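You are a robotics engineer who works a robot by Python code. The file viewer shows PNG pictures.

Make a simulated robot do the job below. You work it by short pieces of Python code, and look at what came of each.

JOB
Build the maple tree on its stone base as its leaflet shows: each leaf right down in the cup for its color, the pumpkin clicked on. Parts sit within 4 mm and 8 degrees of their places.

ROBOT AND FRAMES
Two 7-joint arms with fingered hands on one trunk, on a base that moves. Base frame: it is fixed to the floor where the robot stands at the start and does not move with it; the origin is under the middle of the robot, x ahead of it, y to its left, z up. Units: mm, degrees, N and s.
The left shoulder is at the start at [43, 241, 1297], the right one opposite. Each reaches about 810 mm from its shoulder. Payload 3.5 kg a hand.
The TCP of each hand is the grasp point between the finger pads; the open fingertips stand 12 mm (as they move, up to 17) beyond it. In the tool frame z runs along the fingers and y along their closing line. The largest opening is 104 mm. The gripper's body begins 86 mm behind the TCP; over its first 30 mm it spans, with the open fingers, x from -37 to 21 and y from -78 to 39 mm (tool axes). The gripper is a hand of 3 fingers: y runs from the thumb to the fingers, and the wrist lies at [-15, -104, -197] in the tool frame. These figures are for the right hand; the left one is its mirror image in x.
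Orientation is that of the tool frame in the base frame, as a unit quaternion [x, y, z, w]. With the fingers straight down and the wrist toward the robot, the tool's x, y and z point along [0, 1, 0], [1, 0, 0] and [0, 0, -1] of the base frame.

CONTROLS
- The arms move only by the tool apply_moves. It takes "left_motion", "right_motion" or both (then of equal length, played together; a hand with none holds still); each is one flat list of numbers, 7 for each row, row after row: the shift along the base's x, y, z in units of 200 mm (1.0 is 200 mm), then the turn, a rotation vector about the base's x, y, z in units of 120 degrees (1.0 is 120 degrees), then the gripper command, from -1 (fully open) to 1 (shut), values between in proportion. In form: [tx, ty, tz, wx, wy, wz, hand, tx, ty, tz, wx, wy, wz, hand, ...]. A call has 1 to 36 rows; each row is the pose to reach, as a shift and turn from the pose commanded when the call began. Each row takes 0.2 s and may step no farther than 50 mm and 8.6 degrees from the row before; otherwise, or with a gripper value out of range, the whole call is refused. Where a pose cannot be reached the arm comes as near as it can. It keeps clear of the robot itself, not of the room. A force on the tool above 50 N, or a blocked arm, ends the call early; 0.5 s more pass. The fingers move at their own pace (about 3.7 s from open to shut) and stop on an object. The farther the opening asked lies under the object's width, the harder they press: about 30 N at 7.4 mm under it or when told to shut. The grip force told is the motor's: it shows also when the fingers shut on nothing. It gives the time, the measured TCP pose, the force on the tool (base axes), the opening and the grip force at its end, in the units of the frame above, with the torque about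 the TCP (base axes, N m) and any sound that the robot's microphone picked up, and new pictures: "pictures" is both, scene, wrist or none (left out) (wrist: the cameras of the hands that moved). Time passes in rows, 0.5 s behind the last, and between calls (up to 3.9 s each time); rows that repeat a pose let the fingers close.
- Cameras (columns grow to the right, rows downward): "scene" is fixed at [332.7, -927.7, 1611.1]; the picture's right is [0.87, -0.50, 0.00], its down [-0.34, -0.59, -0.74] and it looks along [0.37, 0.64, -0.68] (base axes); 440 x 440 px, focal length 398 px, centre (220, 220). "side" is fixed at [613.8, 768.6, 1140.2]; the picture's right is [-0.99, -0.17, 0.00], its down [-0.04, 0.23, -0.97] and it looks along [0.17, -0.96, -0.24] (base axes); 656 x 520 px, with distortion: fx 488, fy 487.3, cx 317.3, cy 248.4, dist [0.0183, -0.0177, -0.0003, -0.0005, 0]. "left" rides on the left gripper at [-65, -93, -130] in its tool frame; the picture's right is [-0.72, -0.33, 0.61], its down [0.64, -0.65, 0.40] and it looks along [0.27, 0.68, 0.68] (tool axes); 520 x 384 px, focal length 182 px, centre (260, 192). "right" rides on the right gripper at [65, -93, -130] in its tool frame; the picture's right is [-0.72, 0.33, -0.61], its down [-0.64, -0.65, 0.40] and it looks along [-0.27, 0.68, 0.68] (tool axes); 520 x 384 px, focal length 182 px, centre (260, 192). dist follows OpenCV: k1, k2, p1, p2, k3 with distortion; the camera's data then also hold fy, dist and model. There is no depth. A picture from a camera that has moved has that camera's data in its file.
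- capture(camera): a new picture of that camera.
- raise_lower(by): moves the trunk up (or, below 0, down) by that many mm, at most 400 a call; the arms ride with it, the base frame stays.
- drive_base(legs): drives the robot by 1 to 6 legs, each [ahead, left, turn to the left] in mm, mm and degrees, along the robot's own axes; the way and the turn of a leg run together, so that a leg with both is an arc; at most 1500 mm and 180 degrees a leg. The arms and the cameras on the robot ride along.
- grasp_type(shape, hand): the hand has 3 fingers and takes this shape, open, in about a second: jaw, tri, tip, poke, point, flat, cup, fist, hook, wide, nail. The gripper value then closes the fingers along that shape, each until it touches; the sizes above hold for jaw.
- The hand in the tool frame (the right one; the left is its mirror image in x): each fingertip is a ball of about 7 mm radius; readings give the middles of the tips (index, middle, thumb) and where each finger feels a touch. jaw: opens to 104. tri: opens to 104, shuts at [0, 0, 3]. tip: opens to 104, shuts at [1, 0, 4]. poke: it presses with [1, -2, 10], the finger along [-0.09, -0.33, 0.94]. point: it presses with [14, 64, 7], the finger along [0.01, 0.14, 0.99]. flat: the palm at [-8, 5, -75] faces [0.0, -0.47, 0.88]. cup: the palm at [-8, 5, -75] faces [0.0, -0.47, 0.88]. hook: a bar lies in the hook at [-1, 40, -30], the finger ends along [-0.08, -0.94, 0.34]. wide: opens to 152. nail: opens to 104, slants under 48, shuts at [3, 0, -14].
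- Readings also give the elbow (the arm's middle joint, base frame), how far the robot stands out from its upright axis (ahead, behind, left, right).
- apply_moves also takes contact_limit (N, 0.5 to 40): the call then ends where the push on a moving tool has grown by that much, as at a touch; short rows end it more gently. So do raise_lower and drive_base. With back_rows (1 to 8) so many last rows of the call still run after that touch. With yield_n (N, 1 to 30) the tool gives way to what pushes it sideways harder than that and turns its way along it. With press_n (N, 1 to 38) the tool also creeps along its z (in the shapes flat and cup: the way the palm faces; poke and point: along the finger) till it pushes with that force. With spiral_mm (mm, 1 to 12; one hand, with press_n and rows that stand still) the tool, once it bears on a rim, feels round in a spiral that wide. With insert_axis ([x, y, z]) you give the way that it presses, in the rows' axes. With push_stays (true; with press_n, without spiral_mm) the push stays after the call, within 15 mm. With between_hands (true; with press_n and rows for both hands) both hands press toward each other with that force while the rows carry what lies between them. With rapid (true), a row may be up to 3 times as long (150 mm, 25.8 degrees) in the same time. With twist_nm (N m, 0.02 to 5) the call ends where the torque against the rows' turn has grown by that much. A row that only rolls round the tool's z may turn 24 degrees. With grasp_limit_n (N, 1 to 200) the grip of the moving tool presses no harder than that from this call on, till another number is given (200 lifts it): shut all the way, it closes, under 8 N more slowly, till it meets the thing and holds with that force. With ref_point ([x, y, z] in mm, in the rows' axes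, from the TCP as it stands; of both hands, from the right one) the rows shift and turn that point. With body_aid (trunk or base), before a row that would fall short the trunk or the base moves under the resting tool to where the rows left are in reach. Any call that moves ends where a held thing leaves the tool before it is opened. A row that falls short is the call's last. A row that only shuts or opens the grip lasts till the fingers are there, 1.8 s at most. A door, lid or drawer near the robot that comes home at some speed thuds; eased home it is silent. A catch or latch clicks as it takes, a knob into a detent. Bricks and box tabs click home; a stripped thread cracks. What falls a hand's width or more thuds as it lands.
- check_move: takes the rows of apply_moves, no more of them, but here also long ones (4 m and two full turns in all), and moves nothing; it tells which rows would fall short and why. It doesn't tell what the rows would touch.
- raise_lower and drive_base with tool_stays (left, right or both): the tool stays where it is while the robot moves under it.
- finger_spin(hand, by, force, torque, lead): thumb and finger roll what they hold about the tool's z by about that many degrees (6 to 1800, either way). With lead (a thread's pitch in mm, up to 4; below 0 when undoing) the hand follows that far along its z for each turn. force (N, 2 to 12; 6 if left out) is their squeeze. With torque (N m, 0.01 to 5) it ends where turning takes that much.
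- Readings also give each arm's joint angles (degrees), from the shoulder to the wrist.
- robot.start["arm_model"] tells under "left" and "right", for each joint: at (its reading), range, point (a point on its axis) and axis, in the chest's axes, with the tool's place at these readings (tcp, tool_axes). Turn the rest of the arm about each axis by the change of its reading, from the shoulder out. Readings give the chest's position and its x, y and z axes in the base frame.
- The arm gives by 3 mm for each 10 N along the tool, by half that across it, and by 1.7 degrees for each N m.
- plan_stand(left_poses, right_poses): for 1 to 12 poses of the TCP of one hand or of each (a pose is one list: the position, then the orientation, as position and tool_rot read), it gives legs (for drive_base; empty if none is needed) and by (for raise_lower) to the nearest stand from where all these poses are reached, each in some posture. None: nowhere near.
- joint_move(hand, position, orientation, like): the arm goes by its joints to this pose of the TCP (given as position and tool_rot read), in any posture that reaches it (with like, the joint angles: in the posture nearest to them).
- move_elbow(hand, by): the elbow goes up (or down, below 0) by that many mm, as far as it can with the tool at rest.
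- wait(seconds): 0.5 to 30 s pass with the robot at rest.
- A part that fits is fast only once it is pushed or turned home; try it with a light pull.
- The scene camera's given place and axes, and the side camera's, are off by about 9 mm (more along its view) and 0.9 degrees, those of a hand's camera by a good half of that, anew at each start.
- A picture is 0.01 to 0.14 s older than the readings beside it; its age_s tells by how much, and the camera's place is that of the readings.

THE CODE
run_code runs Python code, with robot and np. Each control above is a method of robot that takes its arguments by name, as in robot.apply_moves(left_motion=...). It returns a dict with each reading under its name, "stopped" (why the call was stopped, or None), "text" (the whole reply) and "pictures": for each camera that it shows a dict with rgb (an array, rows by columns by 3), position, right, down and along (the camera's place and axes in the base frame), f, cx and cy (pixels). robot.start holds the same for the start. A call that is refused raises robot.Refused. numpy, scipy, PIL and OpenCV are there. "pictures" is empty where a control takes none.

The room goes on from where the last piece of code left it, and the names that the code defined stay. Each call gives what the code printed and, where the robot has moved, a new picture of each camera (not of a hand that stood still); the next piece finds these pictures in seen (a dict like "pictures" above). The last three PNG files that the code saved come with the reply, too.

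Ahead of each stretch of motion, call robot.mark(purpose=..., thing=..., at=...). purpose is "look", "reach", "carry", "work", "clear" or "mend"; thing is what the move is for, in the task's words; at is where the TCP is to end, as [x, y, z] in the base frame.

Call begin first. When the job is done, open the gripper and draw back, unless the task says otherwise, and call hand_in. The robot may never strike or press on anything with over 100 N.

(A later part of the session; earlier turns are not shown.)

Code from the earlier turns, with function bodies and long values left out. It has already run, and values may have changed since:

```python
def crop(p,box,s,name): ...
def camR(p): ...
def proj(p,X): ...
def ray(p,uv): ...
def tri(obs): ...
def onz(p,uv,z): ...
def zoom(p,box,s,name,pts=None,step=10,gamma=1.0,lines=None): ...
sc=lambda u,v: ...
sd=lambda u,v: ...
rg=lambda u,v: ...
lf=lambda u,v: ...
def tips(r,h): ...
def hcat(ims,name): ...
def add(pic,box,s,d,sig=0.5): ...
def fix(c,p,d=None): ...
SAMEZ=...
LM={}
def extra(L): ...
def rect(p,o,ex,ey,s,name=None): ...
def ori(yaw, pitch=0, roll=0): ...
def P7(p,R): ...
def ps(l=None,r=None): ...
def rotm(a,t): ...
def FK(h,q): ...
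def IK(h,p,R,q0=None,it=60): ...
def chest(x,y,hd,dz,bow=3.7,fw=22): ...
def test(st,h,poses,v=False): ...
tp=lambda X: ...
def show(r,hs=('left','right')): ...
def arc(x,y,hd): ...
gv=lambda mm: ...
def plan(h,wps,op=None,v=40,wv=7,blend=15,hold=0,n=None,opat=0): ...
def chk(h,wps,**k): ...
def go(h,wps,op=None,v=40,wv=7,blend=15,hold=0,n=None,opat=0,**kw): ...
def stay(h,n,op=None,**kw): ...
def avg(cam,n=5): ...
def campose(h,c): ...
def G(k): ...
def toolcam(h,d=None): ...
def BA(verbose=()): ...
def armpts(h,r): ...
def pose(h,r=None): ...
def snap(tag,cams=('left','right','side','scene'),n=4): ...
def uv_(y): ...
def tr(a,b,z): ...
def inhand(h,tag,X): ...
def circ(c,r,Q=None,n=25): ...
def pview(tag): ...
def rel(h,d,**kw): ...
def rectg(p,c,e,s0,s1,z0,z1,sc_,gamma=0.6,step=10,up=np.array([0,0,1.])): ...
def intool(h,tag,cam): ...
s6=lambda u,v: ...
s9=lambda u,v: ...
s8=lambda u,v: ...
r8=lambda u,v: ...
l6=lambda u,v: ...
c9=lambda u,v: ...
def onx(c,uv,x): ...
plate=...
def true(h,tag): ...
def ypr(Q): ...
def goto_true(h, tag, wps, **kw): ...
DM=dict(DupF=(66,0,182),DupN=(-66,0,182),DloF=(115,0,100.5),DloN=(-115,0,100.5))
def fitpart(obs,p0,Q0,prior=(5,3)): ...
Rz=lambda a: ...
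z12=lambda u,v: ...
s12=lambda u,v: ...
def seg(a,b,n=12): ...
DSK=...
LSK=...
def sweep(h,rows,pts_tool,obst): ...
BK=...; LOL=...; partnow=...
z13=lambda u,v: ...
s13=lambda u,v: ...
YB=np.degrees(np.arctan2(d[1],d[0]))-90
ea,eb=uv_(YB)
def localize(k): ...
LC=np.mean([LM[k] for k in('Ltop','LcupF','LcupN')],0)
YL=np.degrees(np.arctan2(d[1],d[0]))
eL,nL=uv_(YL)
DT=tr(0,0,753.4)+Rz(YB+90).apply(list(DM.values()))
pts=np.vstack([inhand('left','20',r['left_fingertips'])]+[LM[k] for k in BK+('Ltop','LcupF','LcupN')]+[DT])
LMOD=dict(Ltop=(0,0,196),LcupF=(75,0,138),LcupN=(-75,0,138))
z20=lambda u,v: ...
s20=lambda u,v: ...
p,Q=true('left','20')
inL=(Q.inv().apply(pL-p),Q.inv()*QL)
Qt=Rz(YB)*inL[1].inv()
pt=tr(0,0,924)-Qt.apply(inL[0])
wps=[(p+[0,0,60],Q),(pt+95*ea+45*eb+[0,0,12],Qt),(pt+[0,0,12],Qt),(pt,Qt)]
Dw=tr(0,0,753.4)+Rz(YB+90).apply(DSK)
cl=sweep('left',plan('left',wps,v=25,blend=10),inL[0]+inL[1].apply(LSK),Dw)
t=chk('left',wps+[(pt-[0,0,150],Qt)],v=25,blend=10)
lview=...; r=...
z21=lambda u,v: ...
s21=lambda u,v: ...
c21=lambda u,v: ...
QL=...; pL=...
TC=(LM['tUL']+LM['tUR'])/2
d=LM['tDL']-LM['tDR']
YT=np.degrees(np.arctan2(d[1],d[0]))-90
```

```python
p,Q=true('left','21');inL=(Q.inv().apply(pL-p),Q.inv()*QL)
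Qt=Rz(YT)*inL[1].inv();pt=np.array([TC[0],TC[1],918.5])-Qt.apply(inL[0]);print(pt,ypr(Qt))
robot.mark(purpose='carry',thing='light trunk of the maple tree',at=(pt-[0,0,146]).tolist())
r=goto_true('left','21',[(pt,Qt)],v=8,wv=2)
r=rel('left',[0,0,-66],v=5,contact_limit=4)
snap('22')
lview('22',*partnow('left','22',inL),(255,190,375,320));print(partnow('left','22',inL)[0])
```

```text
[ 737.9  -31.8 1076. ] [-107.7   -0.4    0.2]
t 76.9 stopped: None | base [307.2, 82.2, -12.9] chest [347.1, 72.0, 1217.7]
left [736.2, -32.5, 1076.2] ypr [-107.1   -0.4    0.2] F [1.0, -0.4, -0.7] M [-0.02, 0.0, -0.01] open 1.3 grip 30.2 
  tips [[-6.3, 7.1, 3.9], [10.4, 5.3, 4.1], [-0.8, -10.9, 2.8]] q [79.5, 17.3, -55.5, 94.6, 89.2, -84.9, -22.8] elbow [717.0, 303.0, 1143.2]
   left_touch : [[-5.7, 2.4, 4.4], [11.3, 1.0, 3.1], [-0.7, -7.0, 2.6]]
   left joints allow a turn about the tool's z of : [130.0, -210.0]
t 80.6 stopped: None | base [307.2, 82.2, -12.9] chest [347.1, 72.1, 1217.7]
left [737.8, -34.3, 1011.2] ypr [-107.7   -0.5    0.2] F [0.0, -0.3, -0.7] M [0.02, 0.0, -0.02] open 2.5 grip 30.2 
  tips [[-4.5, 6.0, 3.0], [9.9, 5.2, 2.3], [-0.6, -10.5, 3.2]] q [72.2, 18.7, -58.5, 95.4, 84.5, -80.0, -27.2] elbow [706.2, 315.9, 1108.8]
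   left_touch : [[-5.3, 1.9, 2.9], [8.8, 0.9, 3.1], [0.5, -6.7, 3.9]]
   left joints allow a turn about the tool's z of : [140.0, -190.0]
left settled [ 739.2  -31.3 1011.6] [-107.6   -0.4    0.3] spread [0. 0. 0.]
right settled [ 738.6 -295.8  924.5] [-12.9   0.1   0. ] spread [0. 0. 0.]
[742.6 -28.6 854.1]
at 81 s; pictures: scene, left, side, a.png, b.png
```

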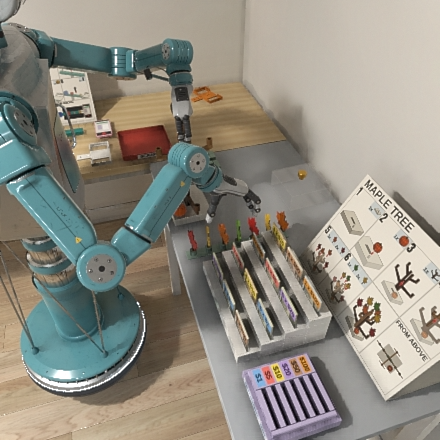

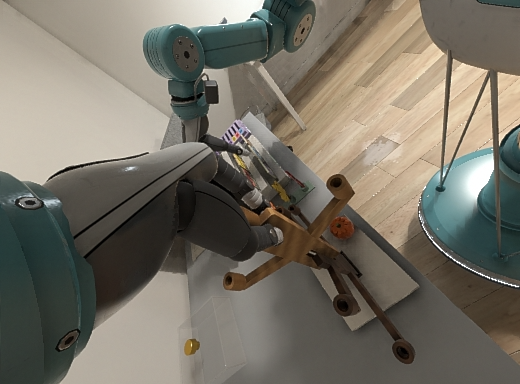

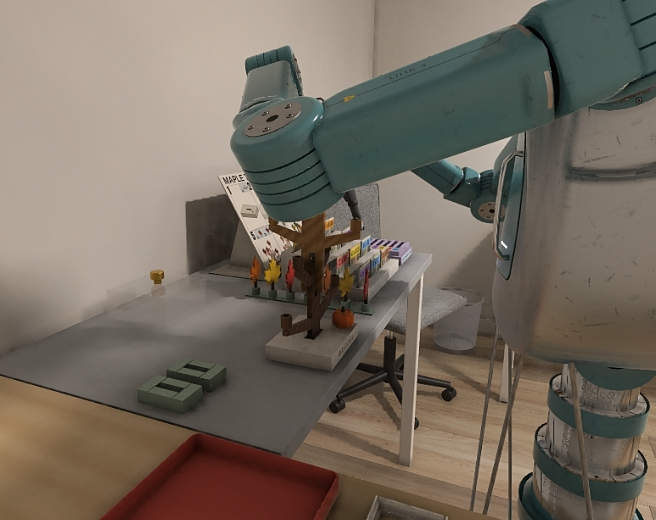

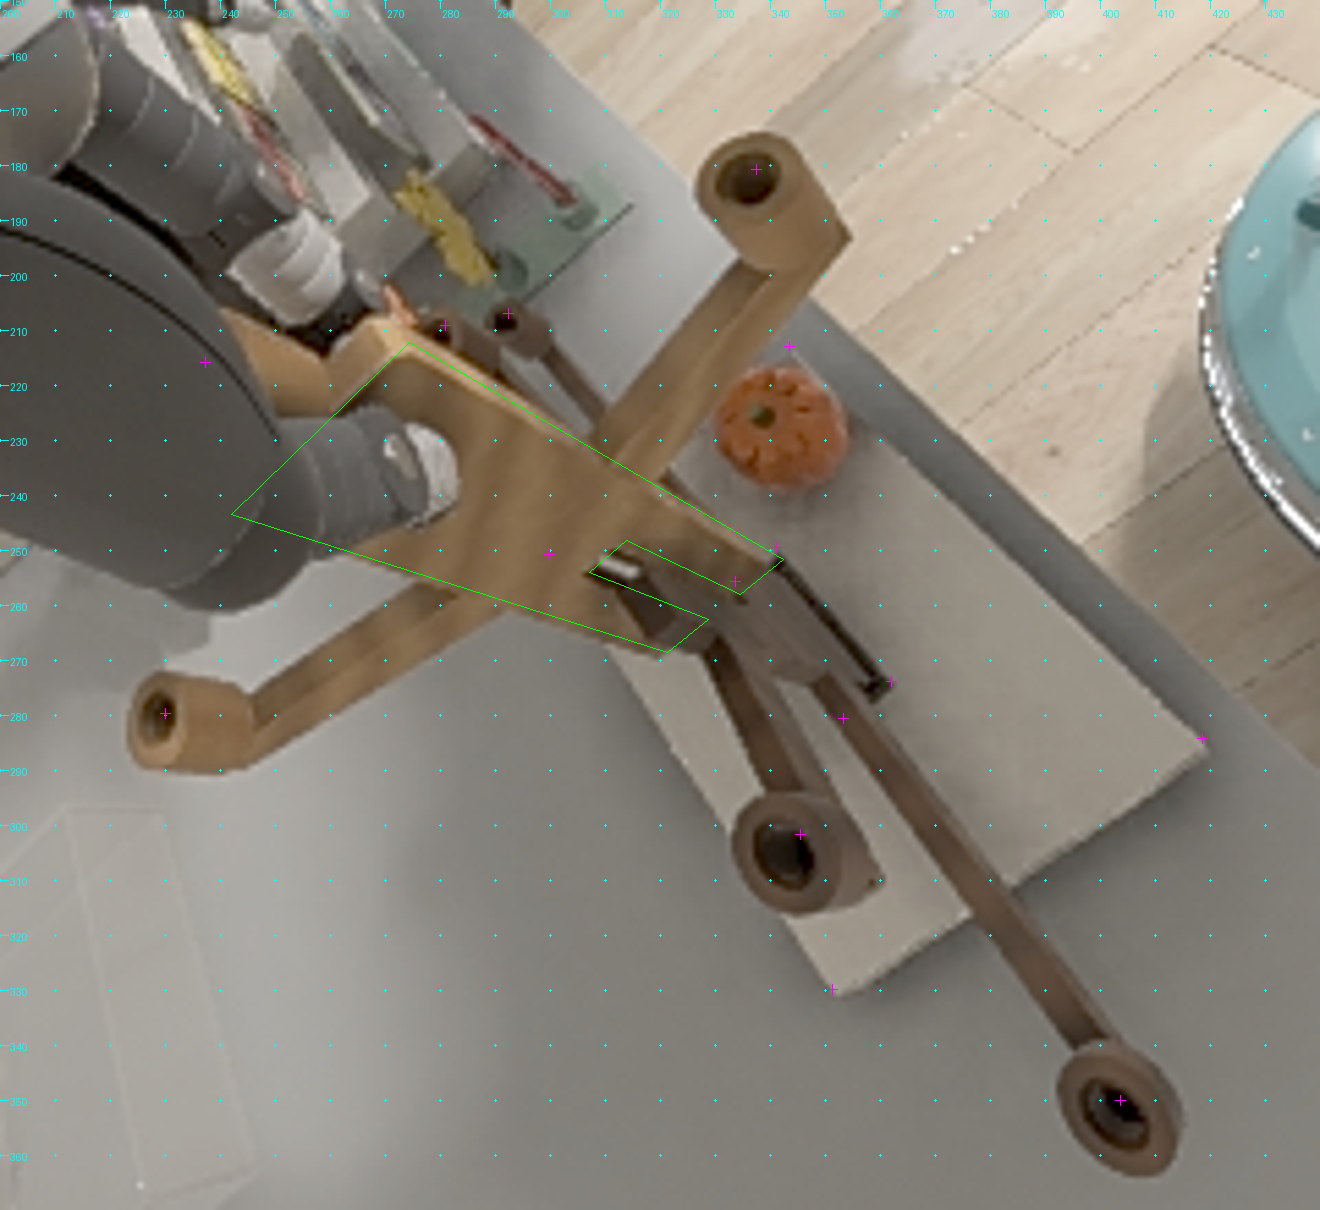

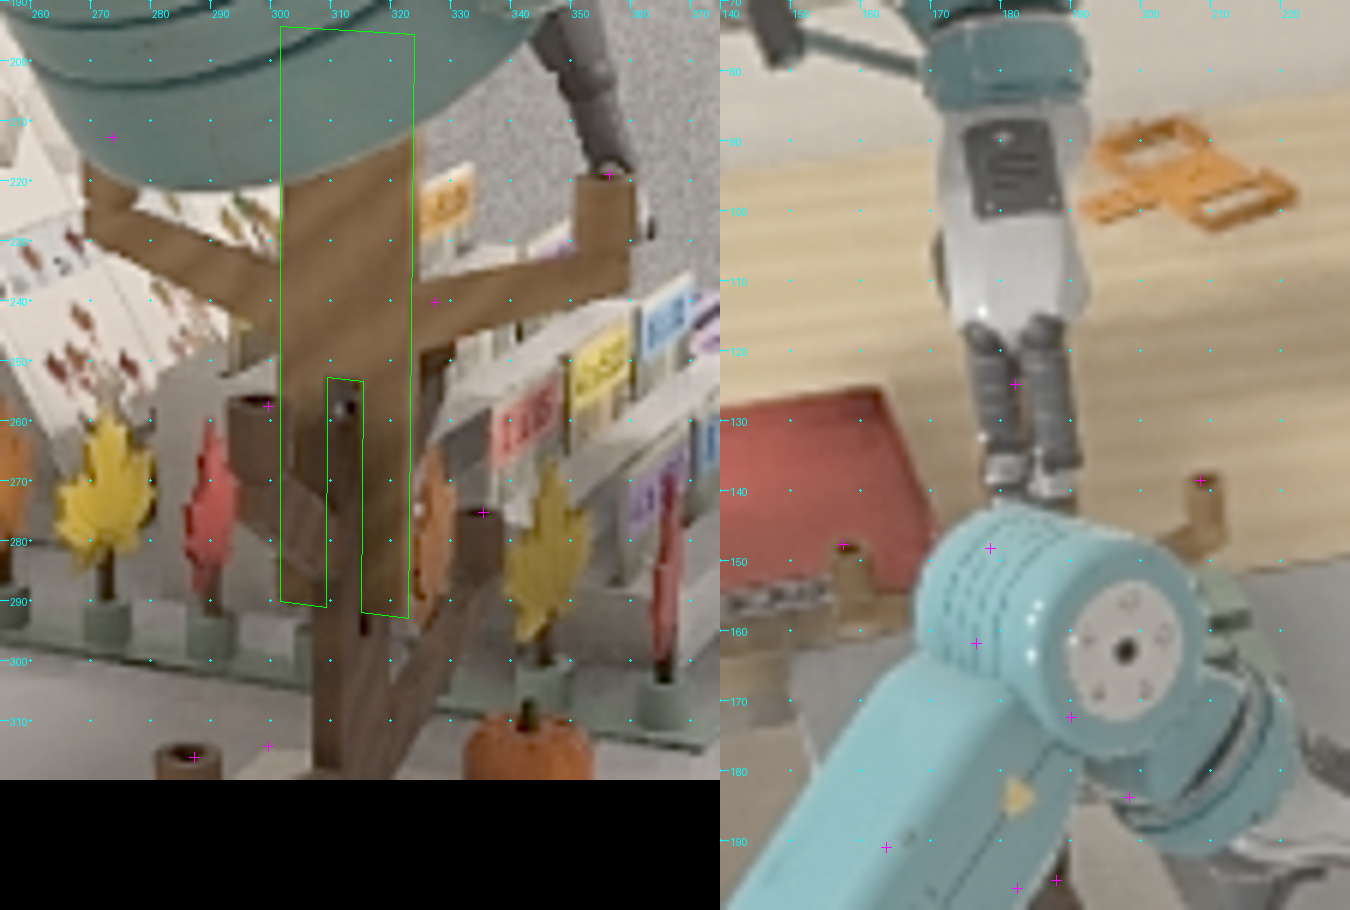

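```python
p,Q=pose('left')
r=go('left',[(p-2.3*ea+[0,0,-4],Q),(p-2.3*ea+[0,0,-86],Q)],v=4.5,blend=1,contact_limit=7)
snap('23')
lview('23',*partnow('left','23',inL),(255,225,375,355));print(partnow('left','23',inL)[0])
```

```text
t 85.7 stopped: stopped in row 22 (left hand): the force on the tool changed by as much as was asked; the commanded pose now lies on the row's line, as far along as the tool got | base [307.2, 82.2, -12.9] chest [346.9, 72.1, 1217.7]
left [734.7, -34.4, 931.7] ypr [-107.7   -0.6    0.3] F [0.7, 0.4, 1.1] M [0.05, 0.02, -0.02] open 2.4 grip 30.3 
  tips [[-4.5, 6.0, 3.0], [11.9, 4.4, 3.0], [0.5, -12.2, 3.1]] q [63.9, 19.5, -62.0, 93.4, 78.9, -73.2, -33.1] elbow [685.4, 319.8, 1068.4]
   left_touch : [[-5.0, 2.7, 2.9], [11.4, 1.8, 3.0], [0.9, -7.4, 3.1]]
   left joints allow a turn about the tool's z of : [140.0, -110.0]
   stopped in row 22 (left hand) : the force on the tool changed by as much as was asked; the commanded pose now lies on the row's line, as far along as the tool got
left settled [736.4 -32.6 932.4] [-107.6   -0.4    0.4] spread [0. 0. 0.]
right settled [ 738.4 -295.7  924.5] [-12.9   0.1   0. ] spread [0. 0. 0.]
[740.1 -30.1 774.9]
at 86 s; pictures: scene, left, side, a.png, b.png
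```

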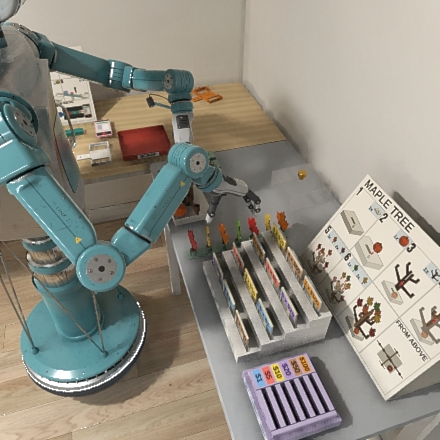

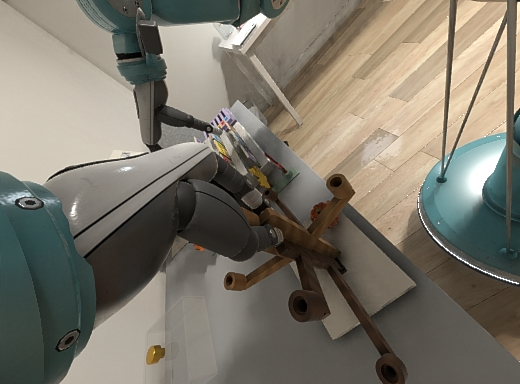

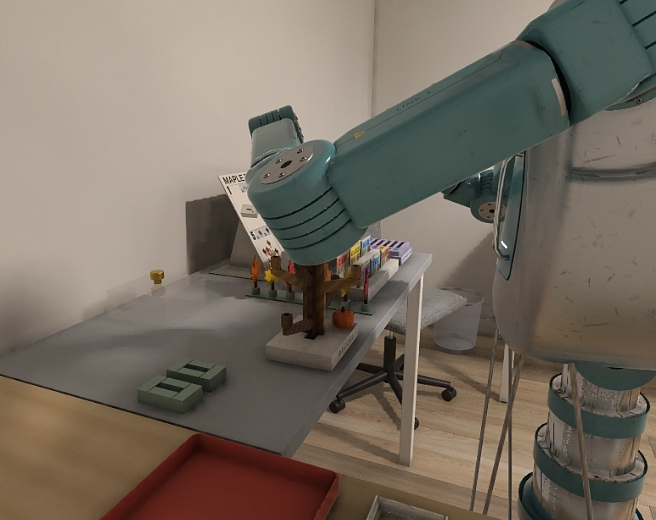

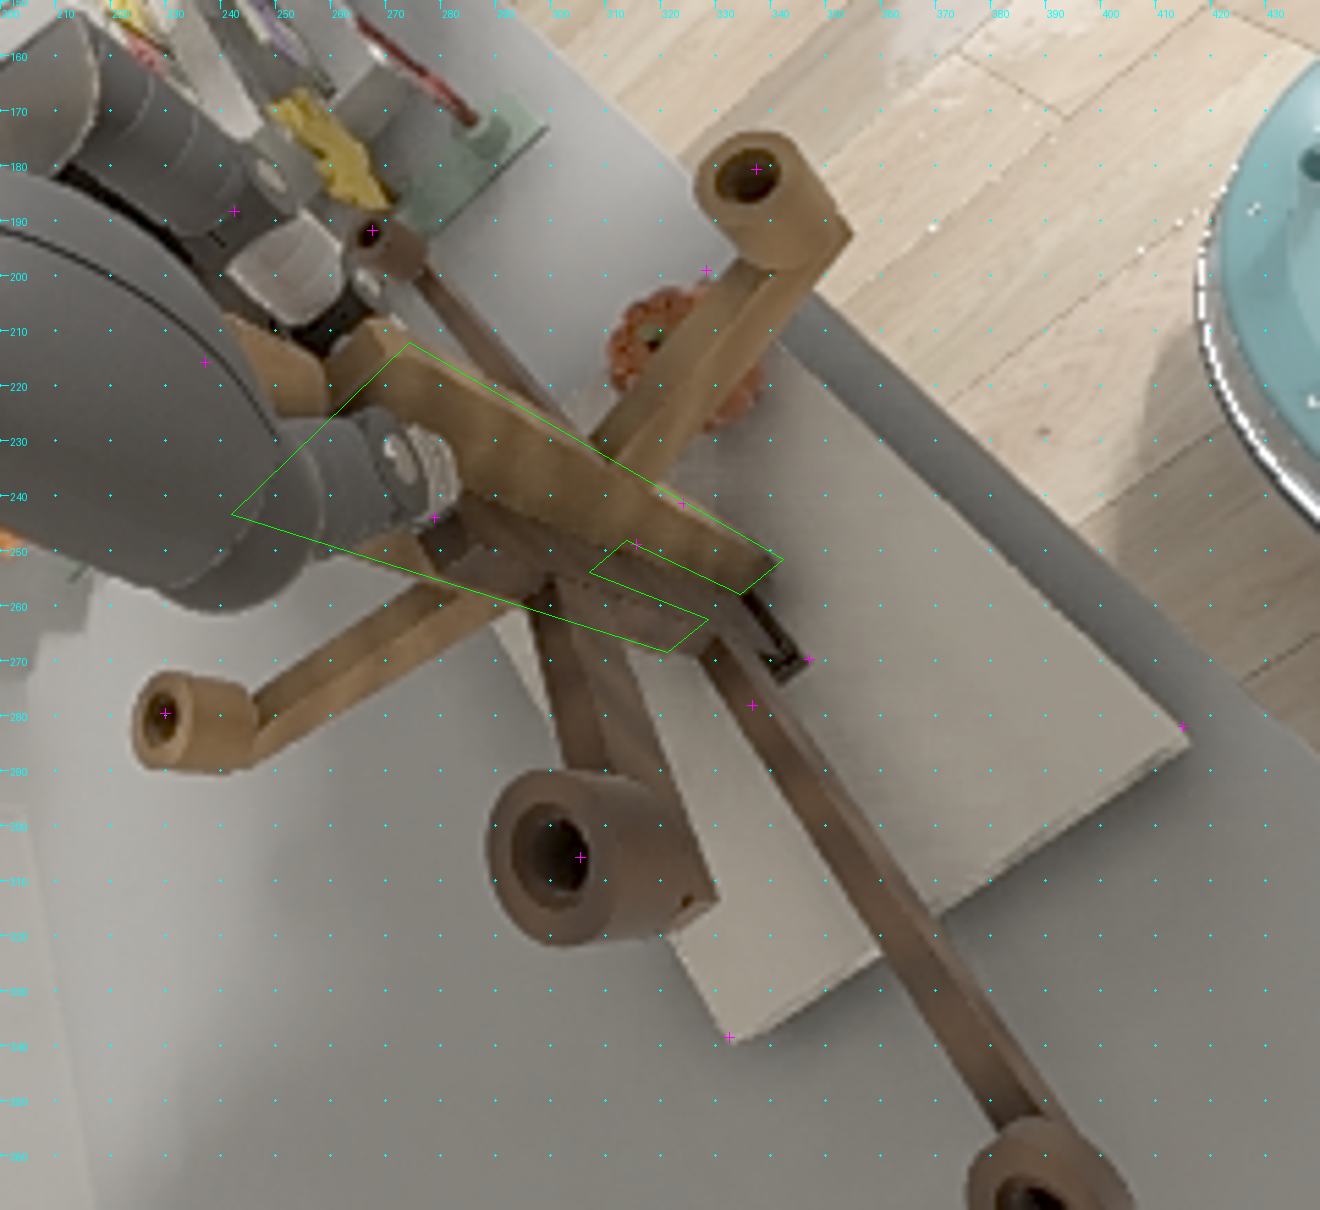

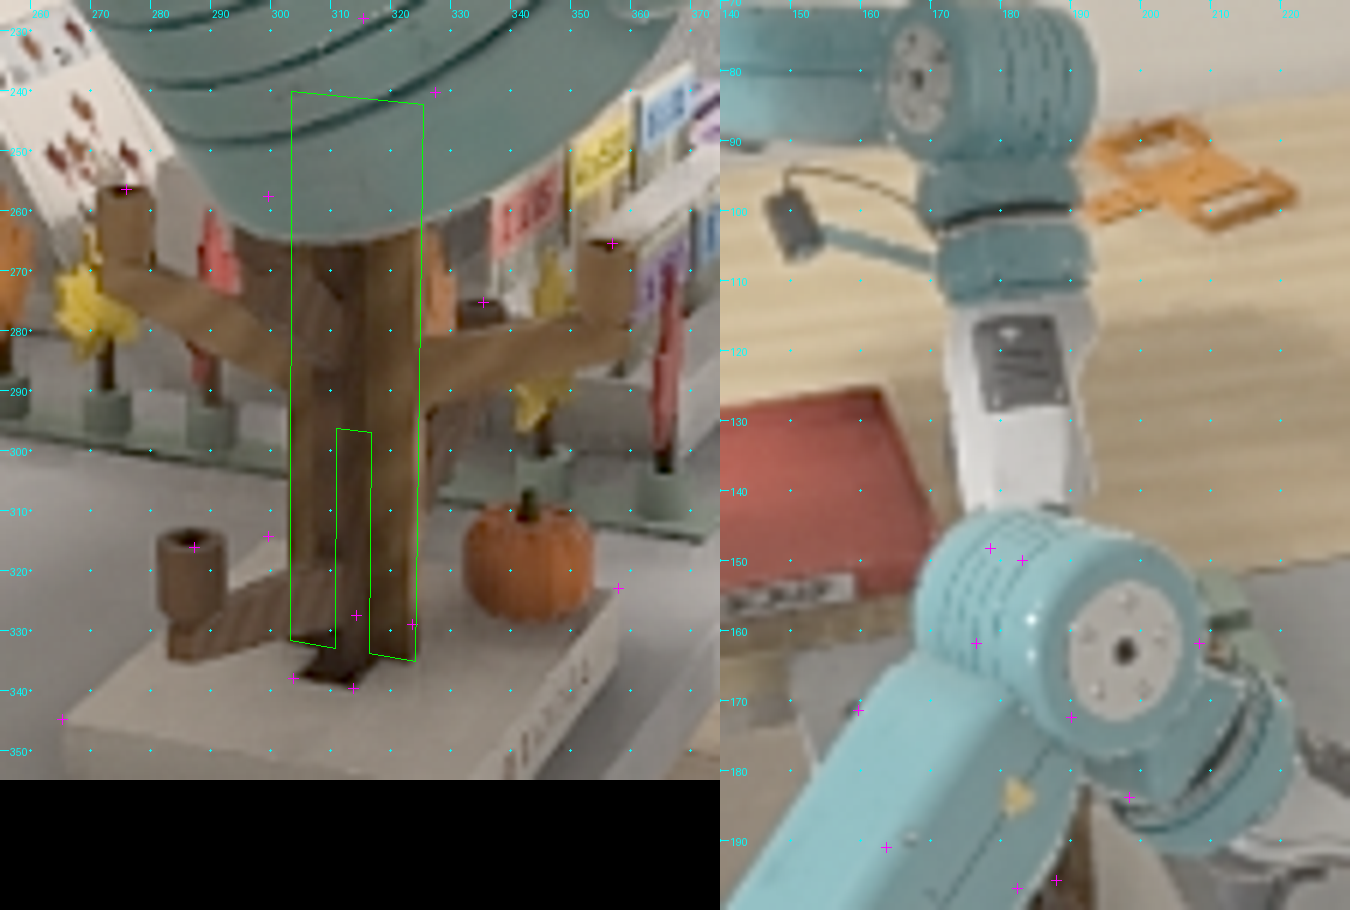

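```python
# yaw of each leaf from its two side tips
zl=lambda u,v:np.array([150+u/4.5,100+v/4.5]);zr=lambda u,v:np.array([u/7,60+v/7]);z0_=lambda u,v:np.array([180+u/11,125+v/11]);z8=lambda u,v:np.array([60+u/7,155+v/7])
tipsL={1:[('right0',z0_(262,495)),('right8',z8(128,997))],2:[('right0',z0_(444,383)),('right1',zr(272,563)),('left2',zl(1199,815))],3:[('right0',z0_(550,332)),('right1',zr(430,455)),('left2',zl(1061,762))],
 4:[('right0',z0_(684,253)),('right1',zr(620,321)),('left2',zl(893,691))],5:[('right0',z0_(765,206)),('right1',zr(727,246)),('left2',zl(806,657))],6:[('right0',z0_(868,150)),('right1',zr(860,150)),('left2',zl(690,607))],7:[('right0',z0_(930,117)),('right1',zr(935,98)),('left2',zl(628,582))]}
tipsR={1:[('right0',z0_(490,712)),('right8',z8(505,1102)),('right1',zr(474,905))],2:[('right0',z0_(605,634)),('right1',zr(613,768)),('left2',zl(1291,637))],3:[('right0',z0_(740,520)),('right1',zr(785,593)),('left2',zl(1074,576))],
 4:[('right0',z0_(820,457)),('right1',zr(878,499)),('left2',zl(963,546))],5:[('right0',z0_(925,377)),('right1',zr(995,381)),('left2',zl(825,511))],6:[('right0',z0_(980,328)),('right1',zr(1070,318)),('left2',zl(753,488))],7:[('right0',z0_(1062,267)),('right1',zr(1152,229)),('left2',zl(655,463))]}
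YLf={}
for i in range(1,8):
    a,e1=tri([(G(k),uv) for k,uv in tipsL[i]]);b,e2=tri([(G(k),uv) for k,uv in tipsR[i]]);d=a-b;YLf[i]=np.degrees(np.arctan2(d[1],d[0]))-90
    print(i,LM['c%d'%i],LM['t%d'%i],(a+b)/2,round(np.linalg.norm(d),1),round(YLf[i],1),np.abs(e1).max().round(1),np.abs(e2).max().round(1))
ims=[]
for k,i in (('left0',1),('right0',1),('left9',2)):
    n_,e_=uv_(YLf[i]);ims.append(rectg(G(k),LM['c%d'%i]-2*n_,e_,-40,40,745,855,6))
hcat(ims,'a.png')
```

```text
1 [ 660.9 -221.2  769.7] [ 661.4 -221.4  848.1] [ 660.4 -221.9  824.4] 59.2 -4.4 0.1 0.4
2 [ 704.6 -231.6  769.7] [ 704.3 -231.6  848.3] [ 704.6 -231.6  823.2] 60.3 -21.7 0.4 0.9
3 [ 748.1 -242.   769.7] [ 748.4 -242.4  848.2] [ 748.3 -242.   823.4] 60.3 -3.0 0.9 0.3
4 [ 792.  -252.4  769.7] [ 792.1 -253.2  848.2] [ 791.5 -252.4  824. ] 59.4 -20.4 0.7 0.2
5 [ 835.5 -262.8  769.7] [ 834.9 -262.4  848.2] [ 834.7 -262.5  824.1] 59.5 -1.5 1.3 0.3
6 [ 879.3 -273.3  769.8] [ 878.3 -273.4  848.2] [ 878.6 -273.6  823.7] 60.0 -20.4 0.6 0.5
7 [ 922.9 -283.6  769.8] [ 922.5 -283.8  848.2] [ 922.6 -283.6  823.3] 59.7 -2.4 0.6 0.4
at 86 s; pictures: a.png
```

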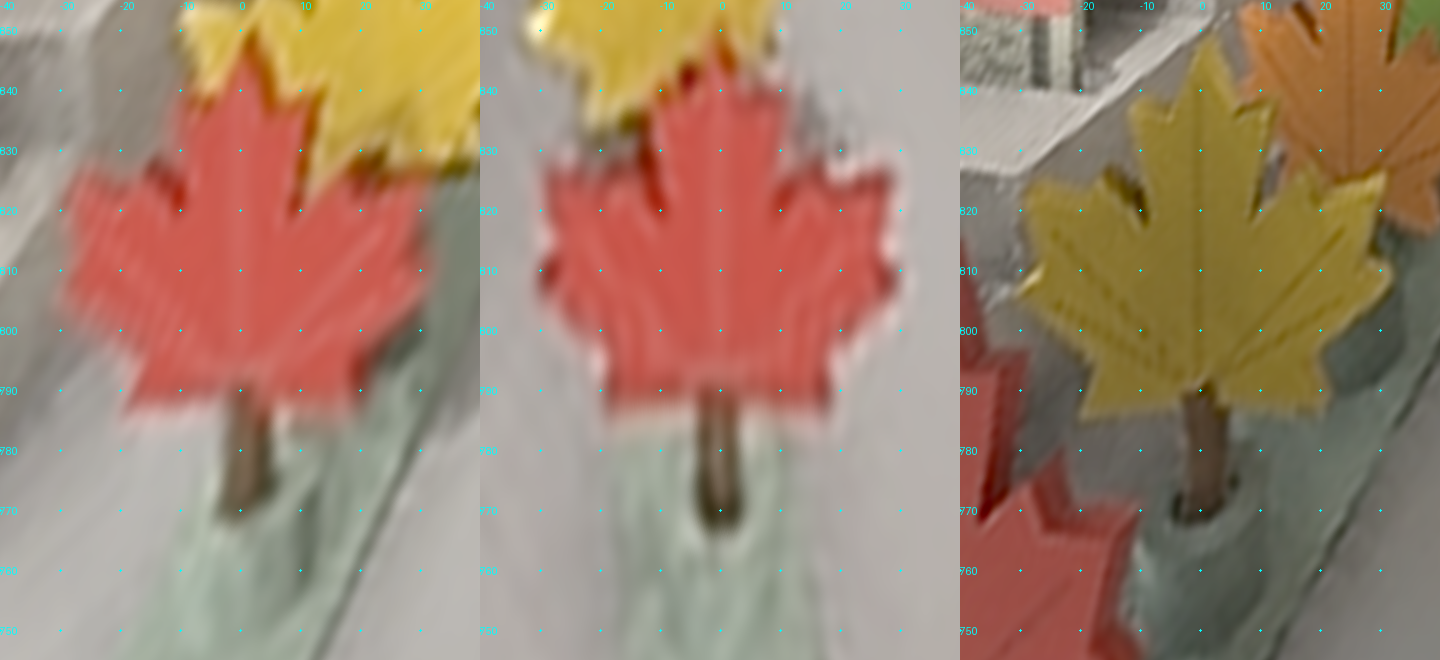

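```python
p,Q=pose('left');PARK=np.array([585,185,880.])
wps=[(p+[0,0,78],Q),((655,130,1000),ori(-80)),(PARK,ori(-62))]
t=chk('left',wps,blend=14);print(t)
if t.startswith('every'):
    robot.mark(purpose='clear',thing='light trunk of the maple tree',at=PARK.tolist())
    r=stay('left',1,op=36)
    r=go('left',wps,blend=14,v=35)
    robot.mark(purpose='reach',thing='red leaf',at=[661,-222,833])
    r=robot.grasp_type(shape='tip',hand='right');show(r,('right',))
    snap('24')
    LT=np.array([TC[0],TC[1],774.2])+Rz(YT).apply(list(LMOD.values()))
    pts=np.vstack([LM[k] for k in BK+('tUL','tUR','tDL','tDR')]+[LT])
    zoom(G('side24'),(250,150,400,375),6,'a.png',pts=pts,gamma=0.6)
    zoom(G('left24'),(110,0,330,170),6,'b.png',pts=pts,gamma=0.6)
```

```text
left hand would fall short: row 9, 10, 11, 12, 13 (row 9: joint 4 at its end (1 is at the shoulder); short by 30.0 mm and 4.0 degrees; the last pose is in reach with the trunk moved by 50.0 mm; with body_aid the robot looks for a place from which the rows are in reach)
left fingertips at the last pose, as now bent (base frame): [[583.0, 178.0, 876.0], [597.0, 187.0, 876.0], [579.0, 196.0, 876.0]]
at 86 s; pictures: scene, side
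```

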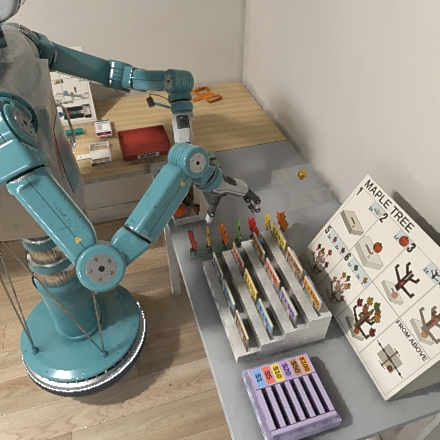

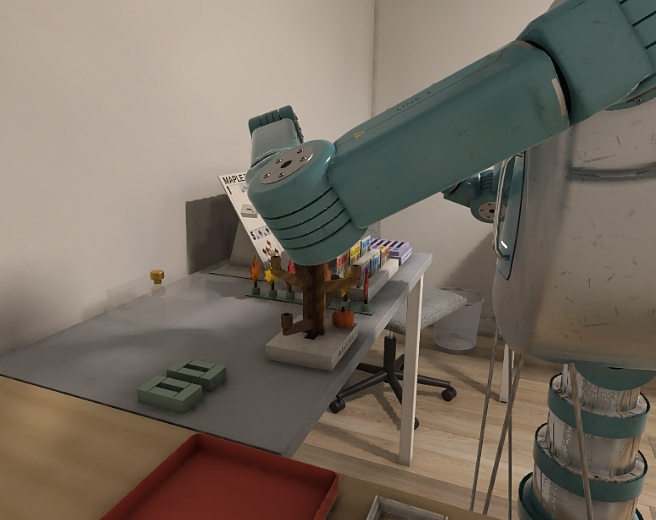

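```python
p,Q=pose('left');PARK=np.array([565,140,840.])
wps=[(p+[0,0,72],Q),((635,45,965),ori(-85)),(PARK,ori(-65))]
t=chk('left',wps,blend=12);print(t)
if t.startswith('every'):
    robot.mark(purpose='clear',thing='light trunk of the maple tree',at=PARK.tolist())
    r=stay('left',1,op=36)
    r=go('left',wps,blend=12,v=35)
    robot.mark(purpose='reach',thing='red leaf',at=[661,-222,833])
    r=robot.grasp_type(shape='tip',hand='right');show(r,('right',))
    snap('24')
    LT=np.array([TC[0],TC[1],774.2])+Rz(YT).apply(list(LMOD.values()))
    pts=np.vstack([LM[k] for k in BK+('tUL','tUR','tDL','tDR')]+[LT])
    zoom(G('side24'),(250,150,400,375),6,'a.png',pts=pts,gamma=0.6)
    zoom(G('left24'),(110,0,330,170),6,'b.png',pts=pts,gamma=0.6)
```

```text
left hand would fall short: row 9, 10, 11, 12 (row 9: joint 4 at its end (1 is at the shoulder); short by 30.0 mm and 3.0 degrees; the last pose is in reach with the trunk moved by 50.0 mm; with body_aid the robot looks for a place from which the rows are in reach)
left fingertips at the last pose, as now bent (base frame): [[563.0, 133.0, 836.0], [578.0, 141.0, 836.0], [559.0, 151.0, 836.0]]
at 86 s; pictures: scene, side
```

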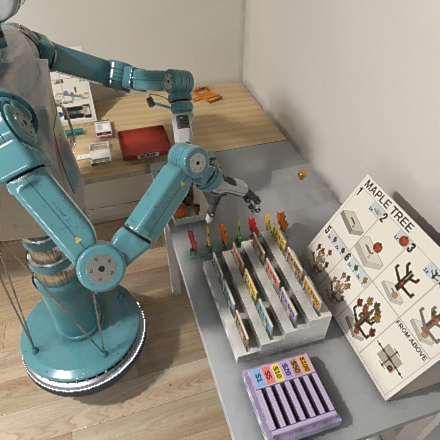

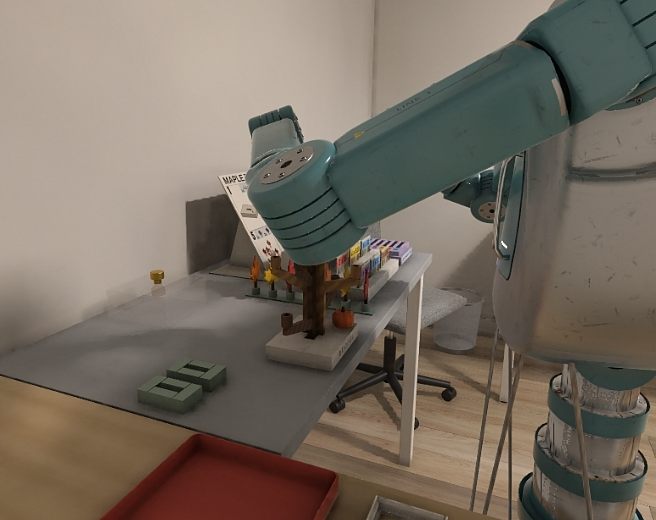

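```python
p,Q=pose('left')
for PK,yw in [((585,125,785),-70),((580,110,780),-60),((600,130,790),-60),((570,100,770),-75)]:
    wps=[(p+[0,0,72],Q),((640,45,950),ori(-90)),(np.array(PK,float),ori(yw))]
    print(PK,yw,chk('left',wps,blend=12)[:200])
```

```text
(585, 125, 785) -70 every row is in reach
left fingertips at the last pose, as now bent (base frame): [[582.0, 118.0, 781.0], [598.0, 125.0, 781.0], [580.0, 137.0, 781.0]]
(580, 110, 780) -60 every row is in reach
left fingertips at the last pose, as now bent (base frame): [[578.0, 103.0, 776.0], [592.0, 112.0, 776.0], [574.0, 121.0, 776.0]]
(600, 130, 790) -60 every row is in reach
left fingertips at the last pose, as now bent (base frame): [[598.0, 123.0, 786.0], [612.0, 132.0, 786.0], [594.0, 141.0, 786.0]]
(570, 100, 770) -75 every row is in reach
left fingertips at the last pose, as now bent (base frame): [[566.0, 93.0, 766.0], [582.0, 99.0, 766.0], [566.0, 112.0, 766.0]]
at 86 s; pictures: scene, side
```

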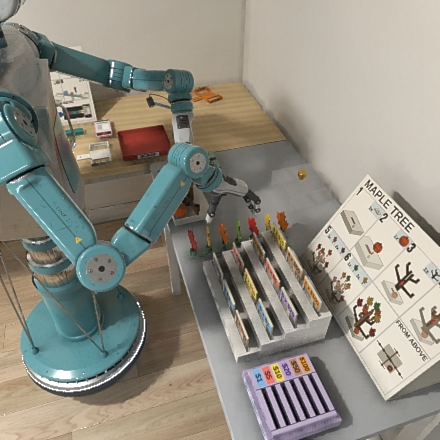

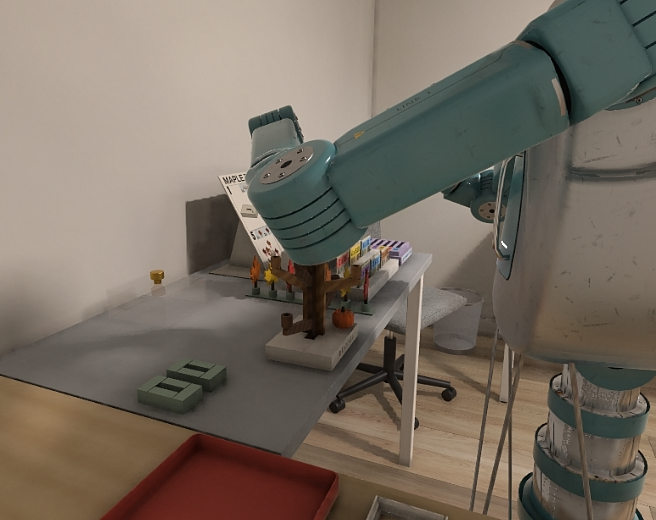

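```python
p,Q=pose('left');PARK=np.array([585,125,785.])
wps=[(p+[0,0,72],Q),((640,45,955),ori(-90)),(PARK,ori(-70))]
robot.mark(purpose='clear',thing='light trunk of the maple tree',at=PARK.tolist())
r=stay('left',1,op=36)
r=go('left',wps,blend=12,v=35)
robot.mark(purpose='reach',thing='red leaf',at=[661,-222,833])
r=robot.grasp_type(shape='tip',hand='right');show(r,('right',))
snap('24')
LT=np.array([TC[0],TC[1],774.2])+Rz(YT).apply(list(LMOD.values()))
pts=np.vstack([LM[k] for k in BK+('tUL','tUR','tDL','tDR')]+[LT])
zoom(G('side24'),(250,150,400,375),6,'a.png',pts=pts,gamma=0.6)
zoom(G('left24'),(60,0,300,170),6,'b.png',pts=pts,gamma=0.6)
```

```text
t 87.2 stopped: None | base [307.2, 82.2, -12.9] chest [347.1, 72.0, 1217.7]
left [734.8, -34.4, 931.4] ypr [-107.7   -0.6    0.3] F [-0.2, 0.4, 0.3] M [0.03, 0.0, 0.0] open 34.8 grip 0.1 
  tips [[-6.2, 25.9, 3.9], [11.3, 24.4, 4.0], [-0.2, -26.1, 3.1]] q [63.8, 19.5, -62.0, 93.4, 78.9, -73.2, -33.1] elbow [685.4, 319.8, 1068.4]
   left_mean force : [0.09, 0.23, 0.4]
   right_mean force : [0.03, 0.03, 0.03]
   left joints allow a turn about the tool's z of : [140.0, -110.0]
t 90.5 stopped: None | base [307.2, 82.2, -12.9] chest [347.0, 72.0, 1217.7]
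left [584.6, 127.3, 783.6] ypr [-69.9   0.4  -0.1] F [0.4, 0.9, 0.4] M [0.04, 0.01, 0.0] open 34.9 grip 0.1 
  tips [[-6.2, 25.9, 3.9], [11.3, 24.4, 4.0], [-0.2, -26.1, 3.1]] q [19.4, 51.9, -66.7, 133.5, 19.0, -52.8, 19.6] elbow [525.1, 501.5, 1016.4]
   left joints allow a turn about the tool's z of : [230.0, -50.0]
t 91.4 stopped: None | base [307.2, 82.2, -12.9] chest [347.1, 72.0, 1217.7]
right [738.0, -295.4, 926.2] ypr [-13.   -0.1  -0.1] F [0.8, 0.1, 0.3] M [0.01, 0.0, 0.0] open 97.6 grip 0.1 
  tips [[0.9, 58.5, 1.6], [-9.5, -4.2, -42.3], [-0.2, -58.6, 1.8]] q [28.9, 34.3, -16.6, 116.7, 26.6, -90.1, 27.6] elbow [394.6, -350.7, 988.1]
left settled [585.8 128.1 786. ] [-69.9   0.4  -0. ] spread [0. 0. 0.]
right settled [ 738.6 -295.8  924.5] [-12.9   0.    0. ] spread [0. 0. 0.]
at 96 s; pictures: scene, right, left, side, a.png, b.png
```

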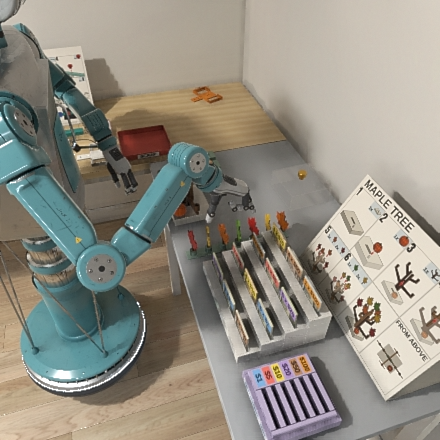

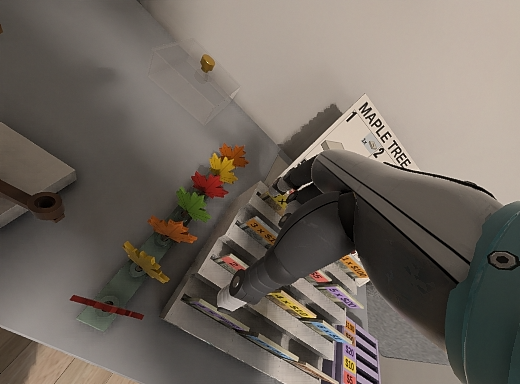

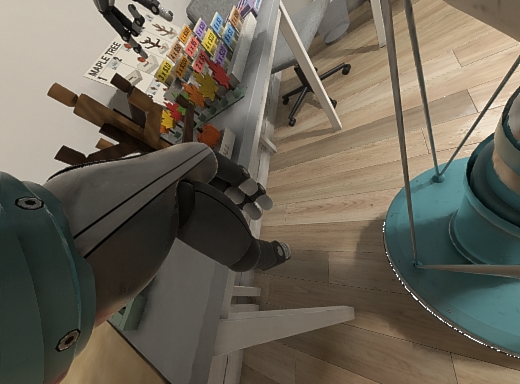

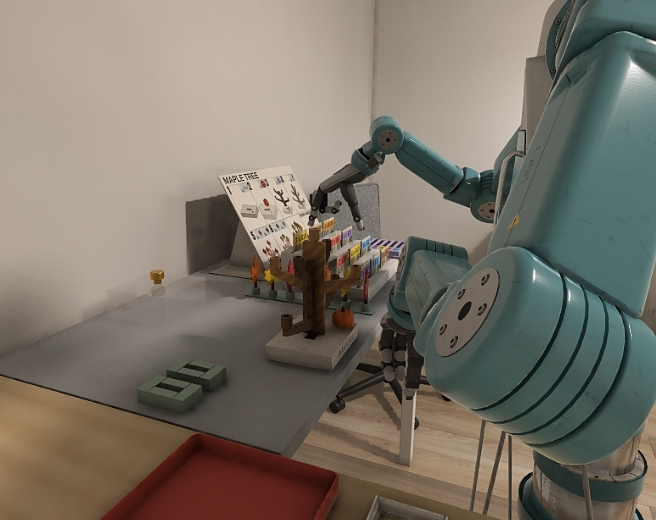

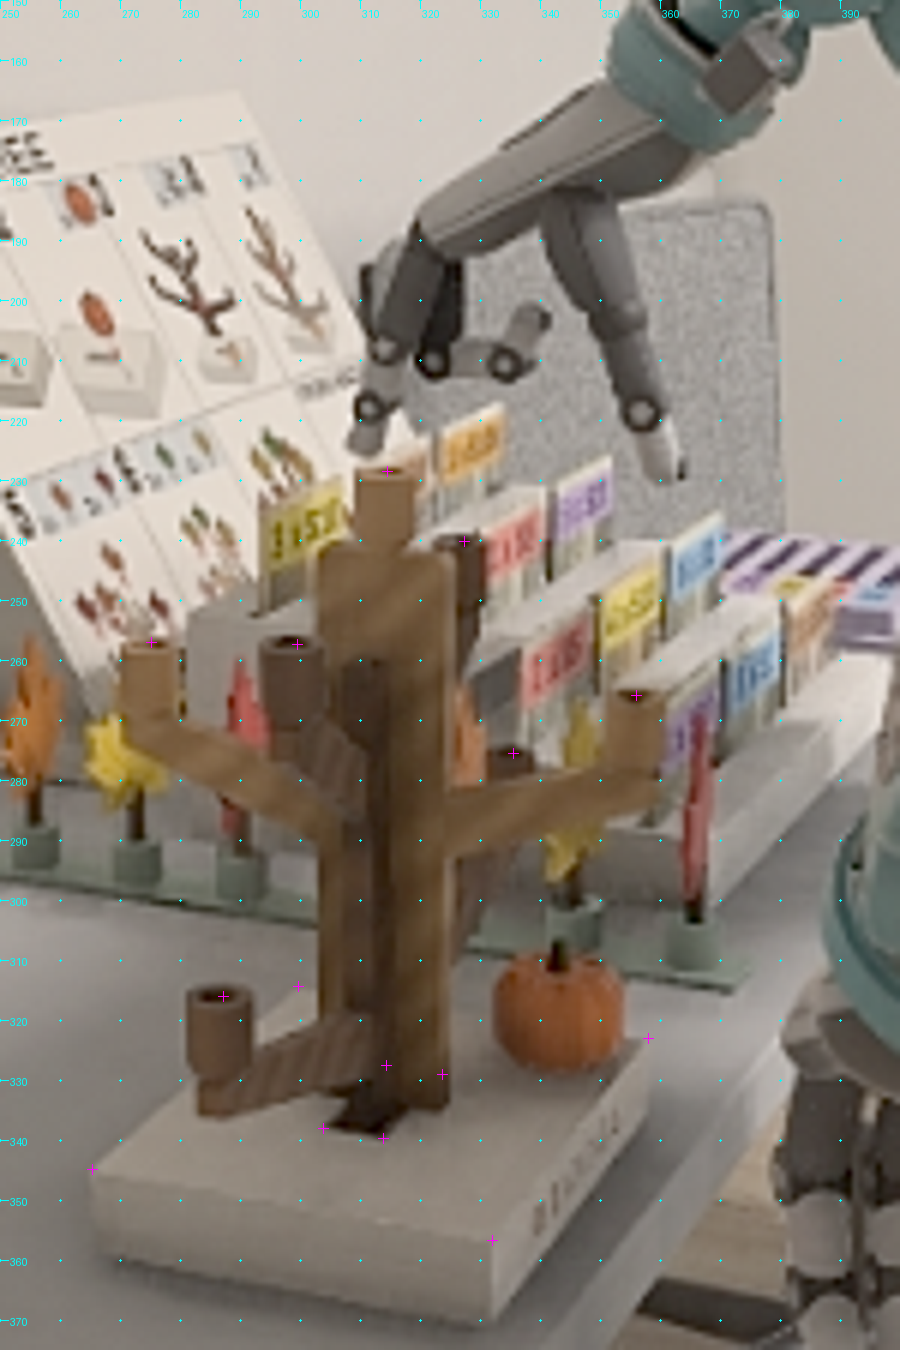

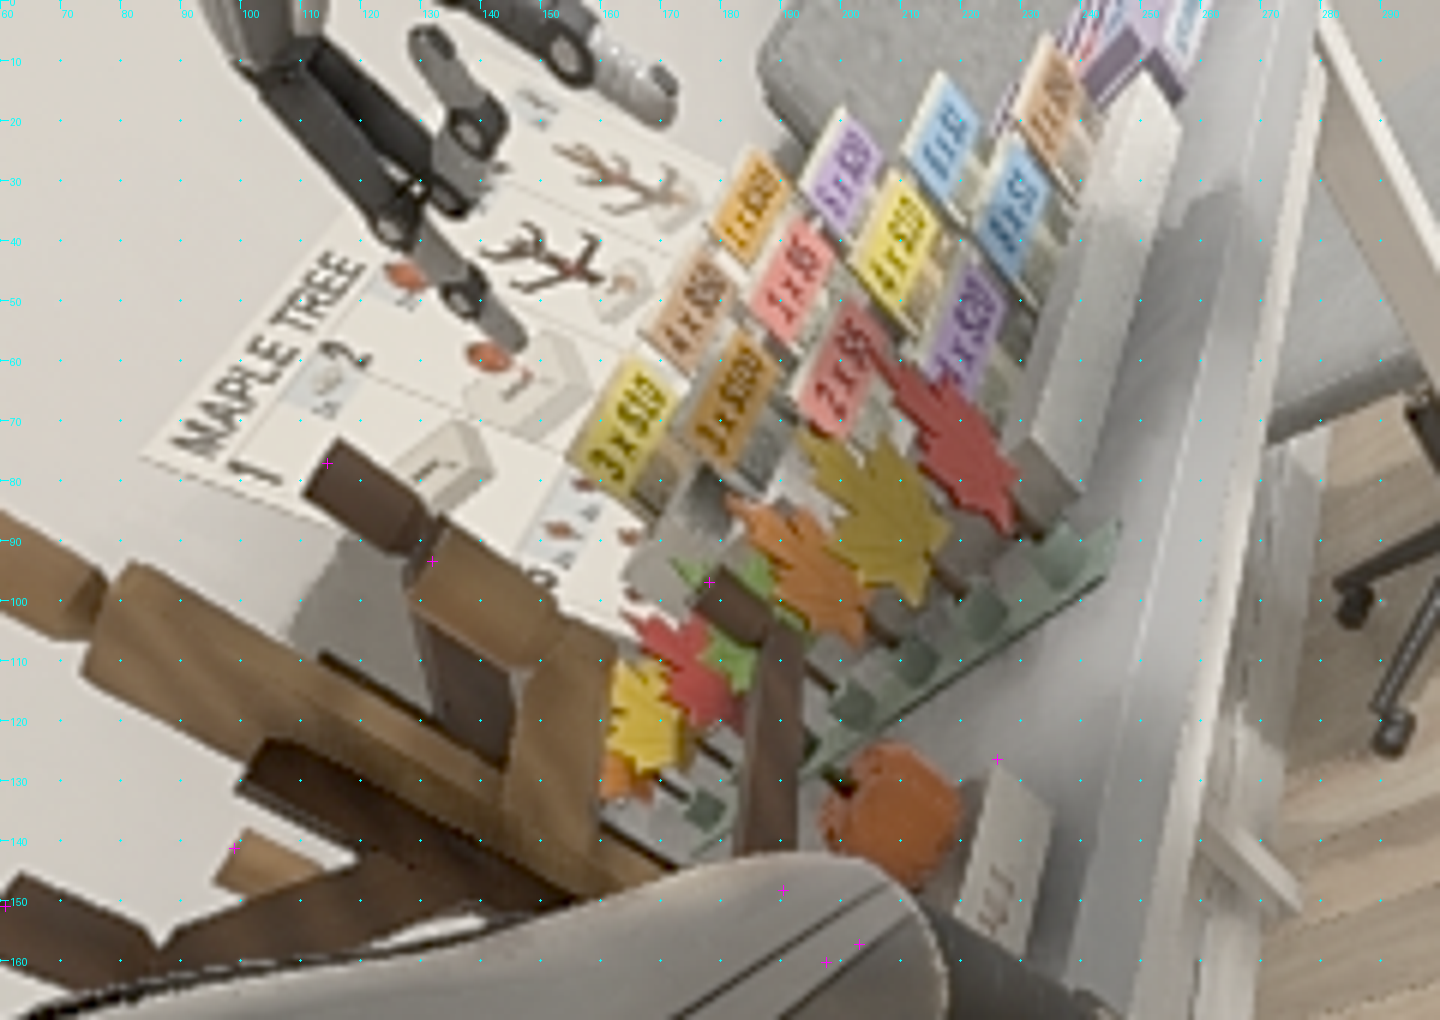

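```python
ZG=833.5
def leafpos(i): return (LM['c%d'%i]+LM['t%d'%i])/2*[1,1,0]
g=leafpos(1)+[0,0,ZG]
wps=[(g+[0,0,62],ori(YLf[1])),(g+[0,0,34],None)]
t=chk('right',wps+[(g,None),(g+[0,0,100],None),(tr(-60,-60,1020),ori(YT)),(tr(-55,70,1020),None),(tr(0,115,1020),None),(tr(0,115,915),None)],blend=12);print(t)
robot.mark(purpose='reach',thing='red leaf',at=g.tolist())
r=go('right',wps,op=20,blend=10,v=14)
snap('25')
allp=np.array([LM[k] for k in BK+('tUL','tUR','tDL','tDR','rNL','rNR','rFL','mNL','mNLb')]+[LM[c+str(i)] for c in'ct' for i in range(1,8)])
pts=np.vstack([allp,LT,inhand('right','25',r['right_fingertips'])])
zoom(G('right25'),(0,40,330,320),4.3,'a.png',pts=pts,gamma=0.6)
hcat([zoom(G('side25'),(330,215,400,315),9,None,pts=pts,gamma=0.6),zoom(G('left25'),(160,10,250,110),9,None,pts=pts,gamma=0.6)],'b.png')
```

```text
every row is in reach
right fingertips at the last pose, as now bent (base frame): [[821.0, 72.0, 914.0], [758.0, 76.0, 963.0], [705.0, 96.0, 914.0]]
t 100.6 stopped: None | base [307.2, 82.2, -12.9] chest [347.1, 72.0, 1217.7]
right [661.6, -221.6, 869.3] ypr [-4.5 -0.2 -0.3] F [0.1, -0.1, 0.5] M [0.01, 0.02, 0.0] open 19.5 grip 0.1 
  tips [[0.8, 15.6, 5.1], [-8.9, -4.9, -46.8], [-0.1, -18.1, 3.5]] q [10.5, 35.7, -21.1, 131.5, 19.1, -83.4, 30.1] elbow [317.2, -340.4, 969.4]
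   right joints allow a turn about the tool's z of : [70.0, -230.0]
left settled [585.8 128.2 786. ] [-69.9   0.4  -0. ] spread [0. 0. 0.]
right settled [ 661.  -221.9  868. ] [-4.6 -0.  -0.1] spread [0. 0. 0.]
at 101 s; pictures: scene, right, side, a.png, b.png
```

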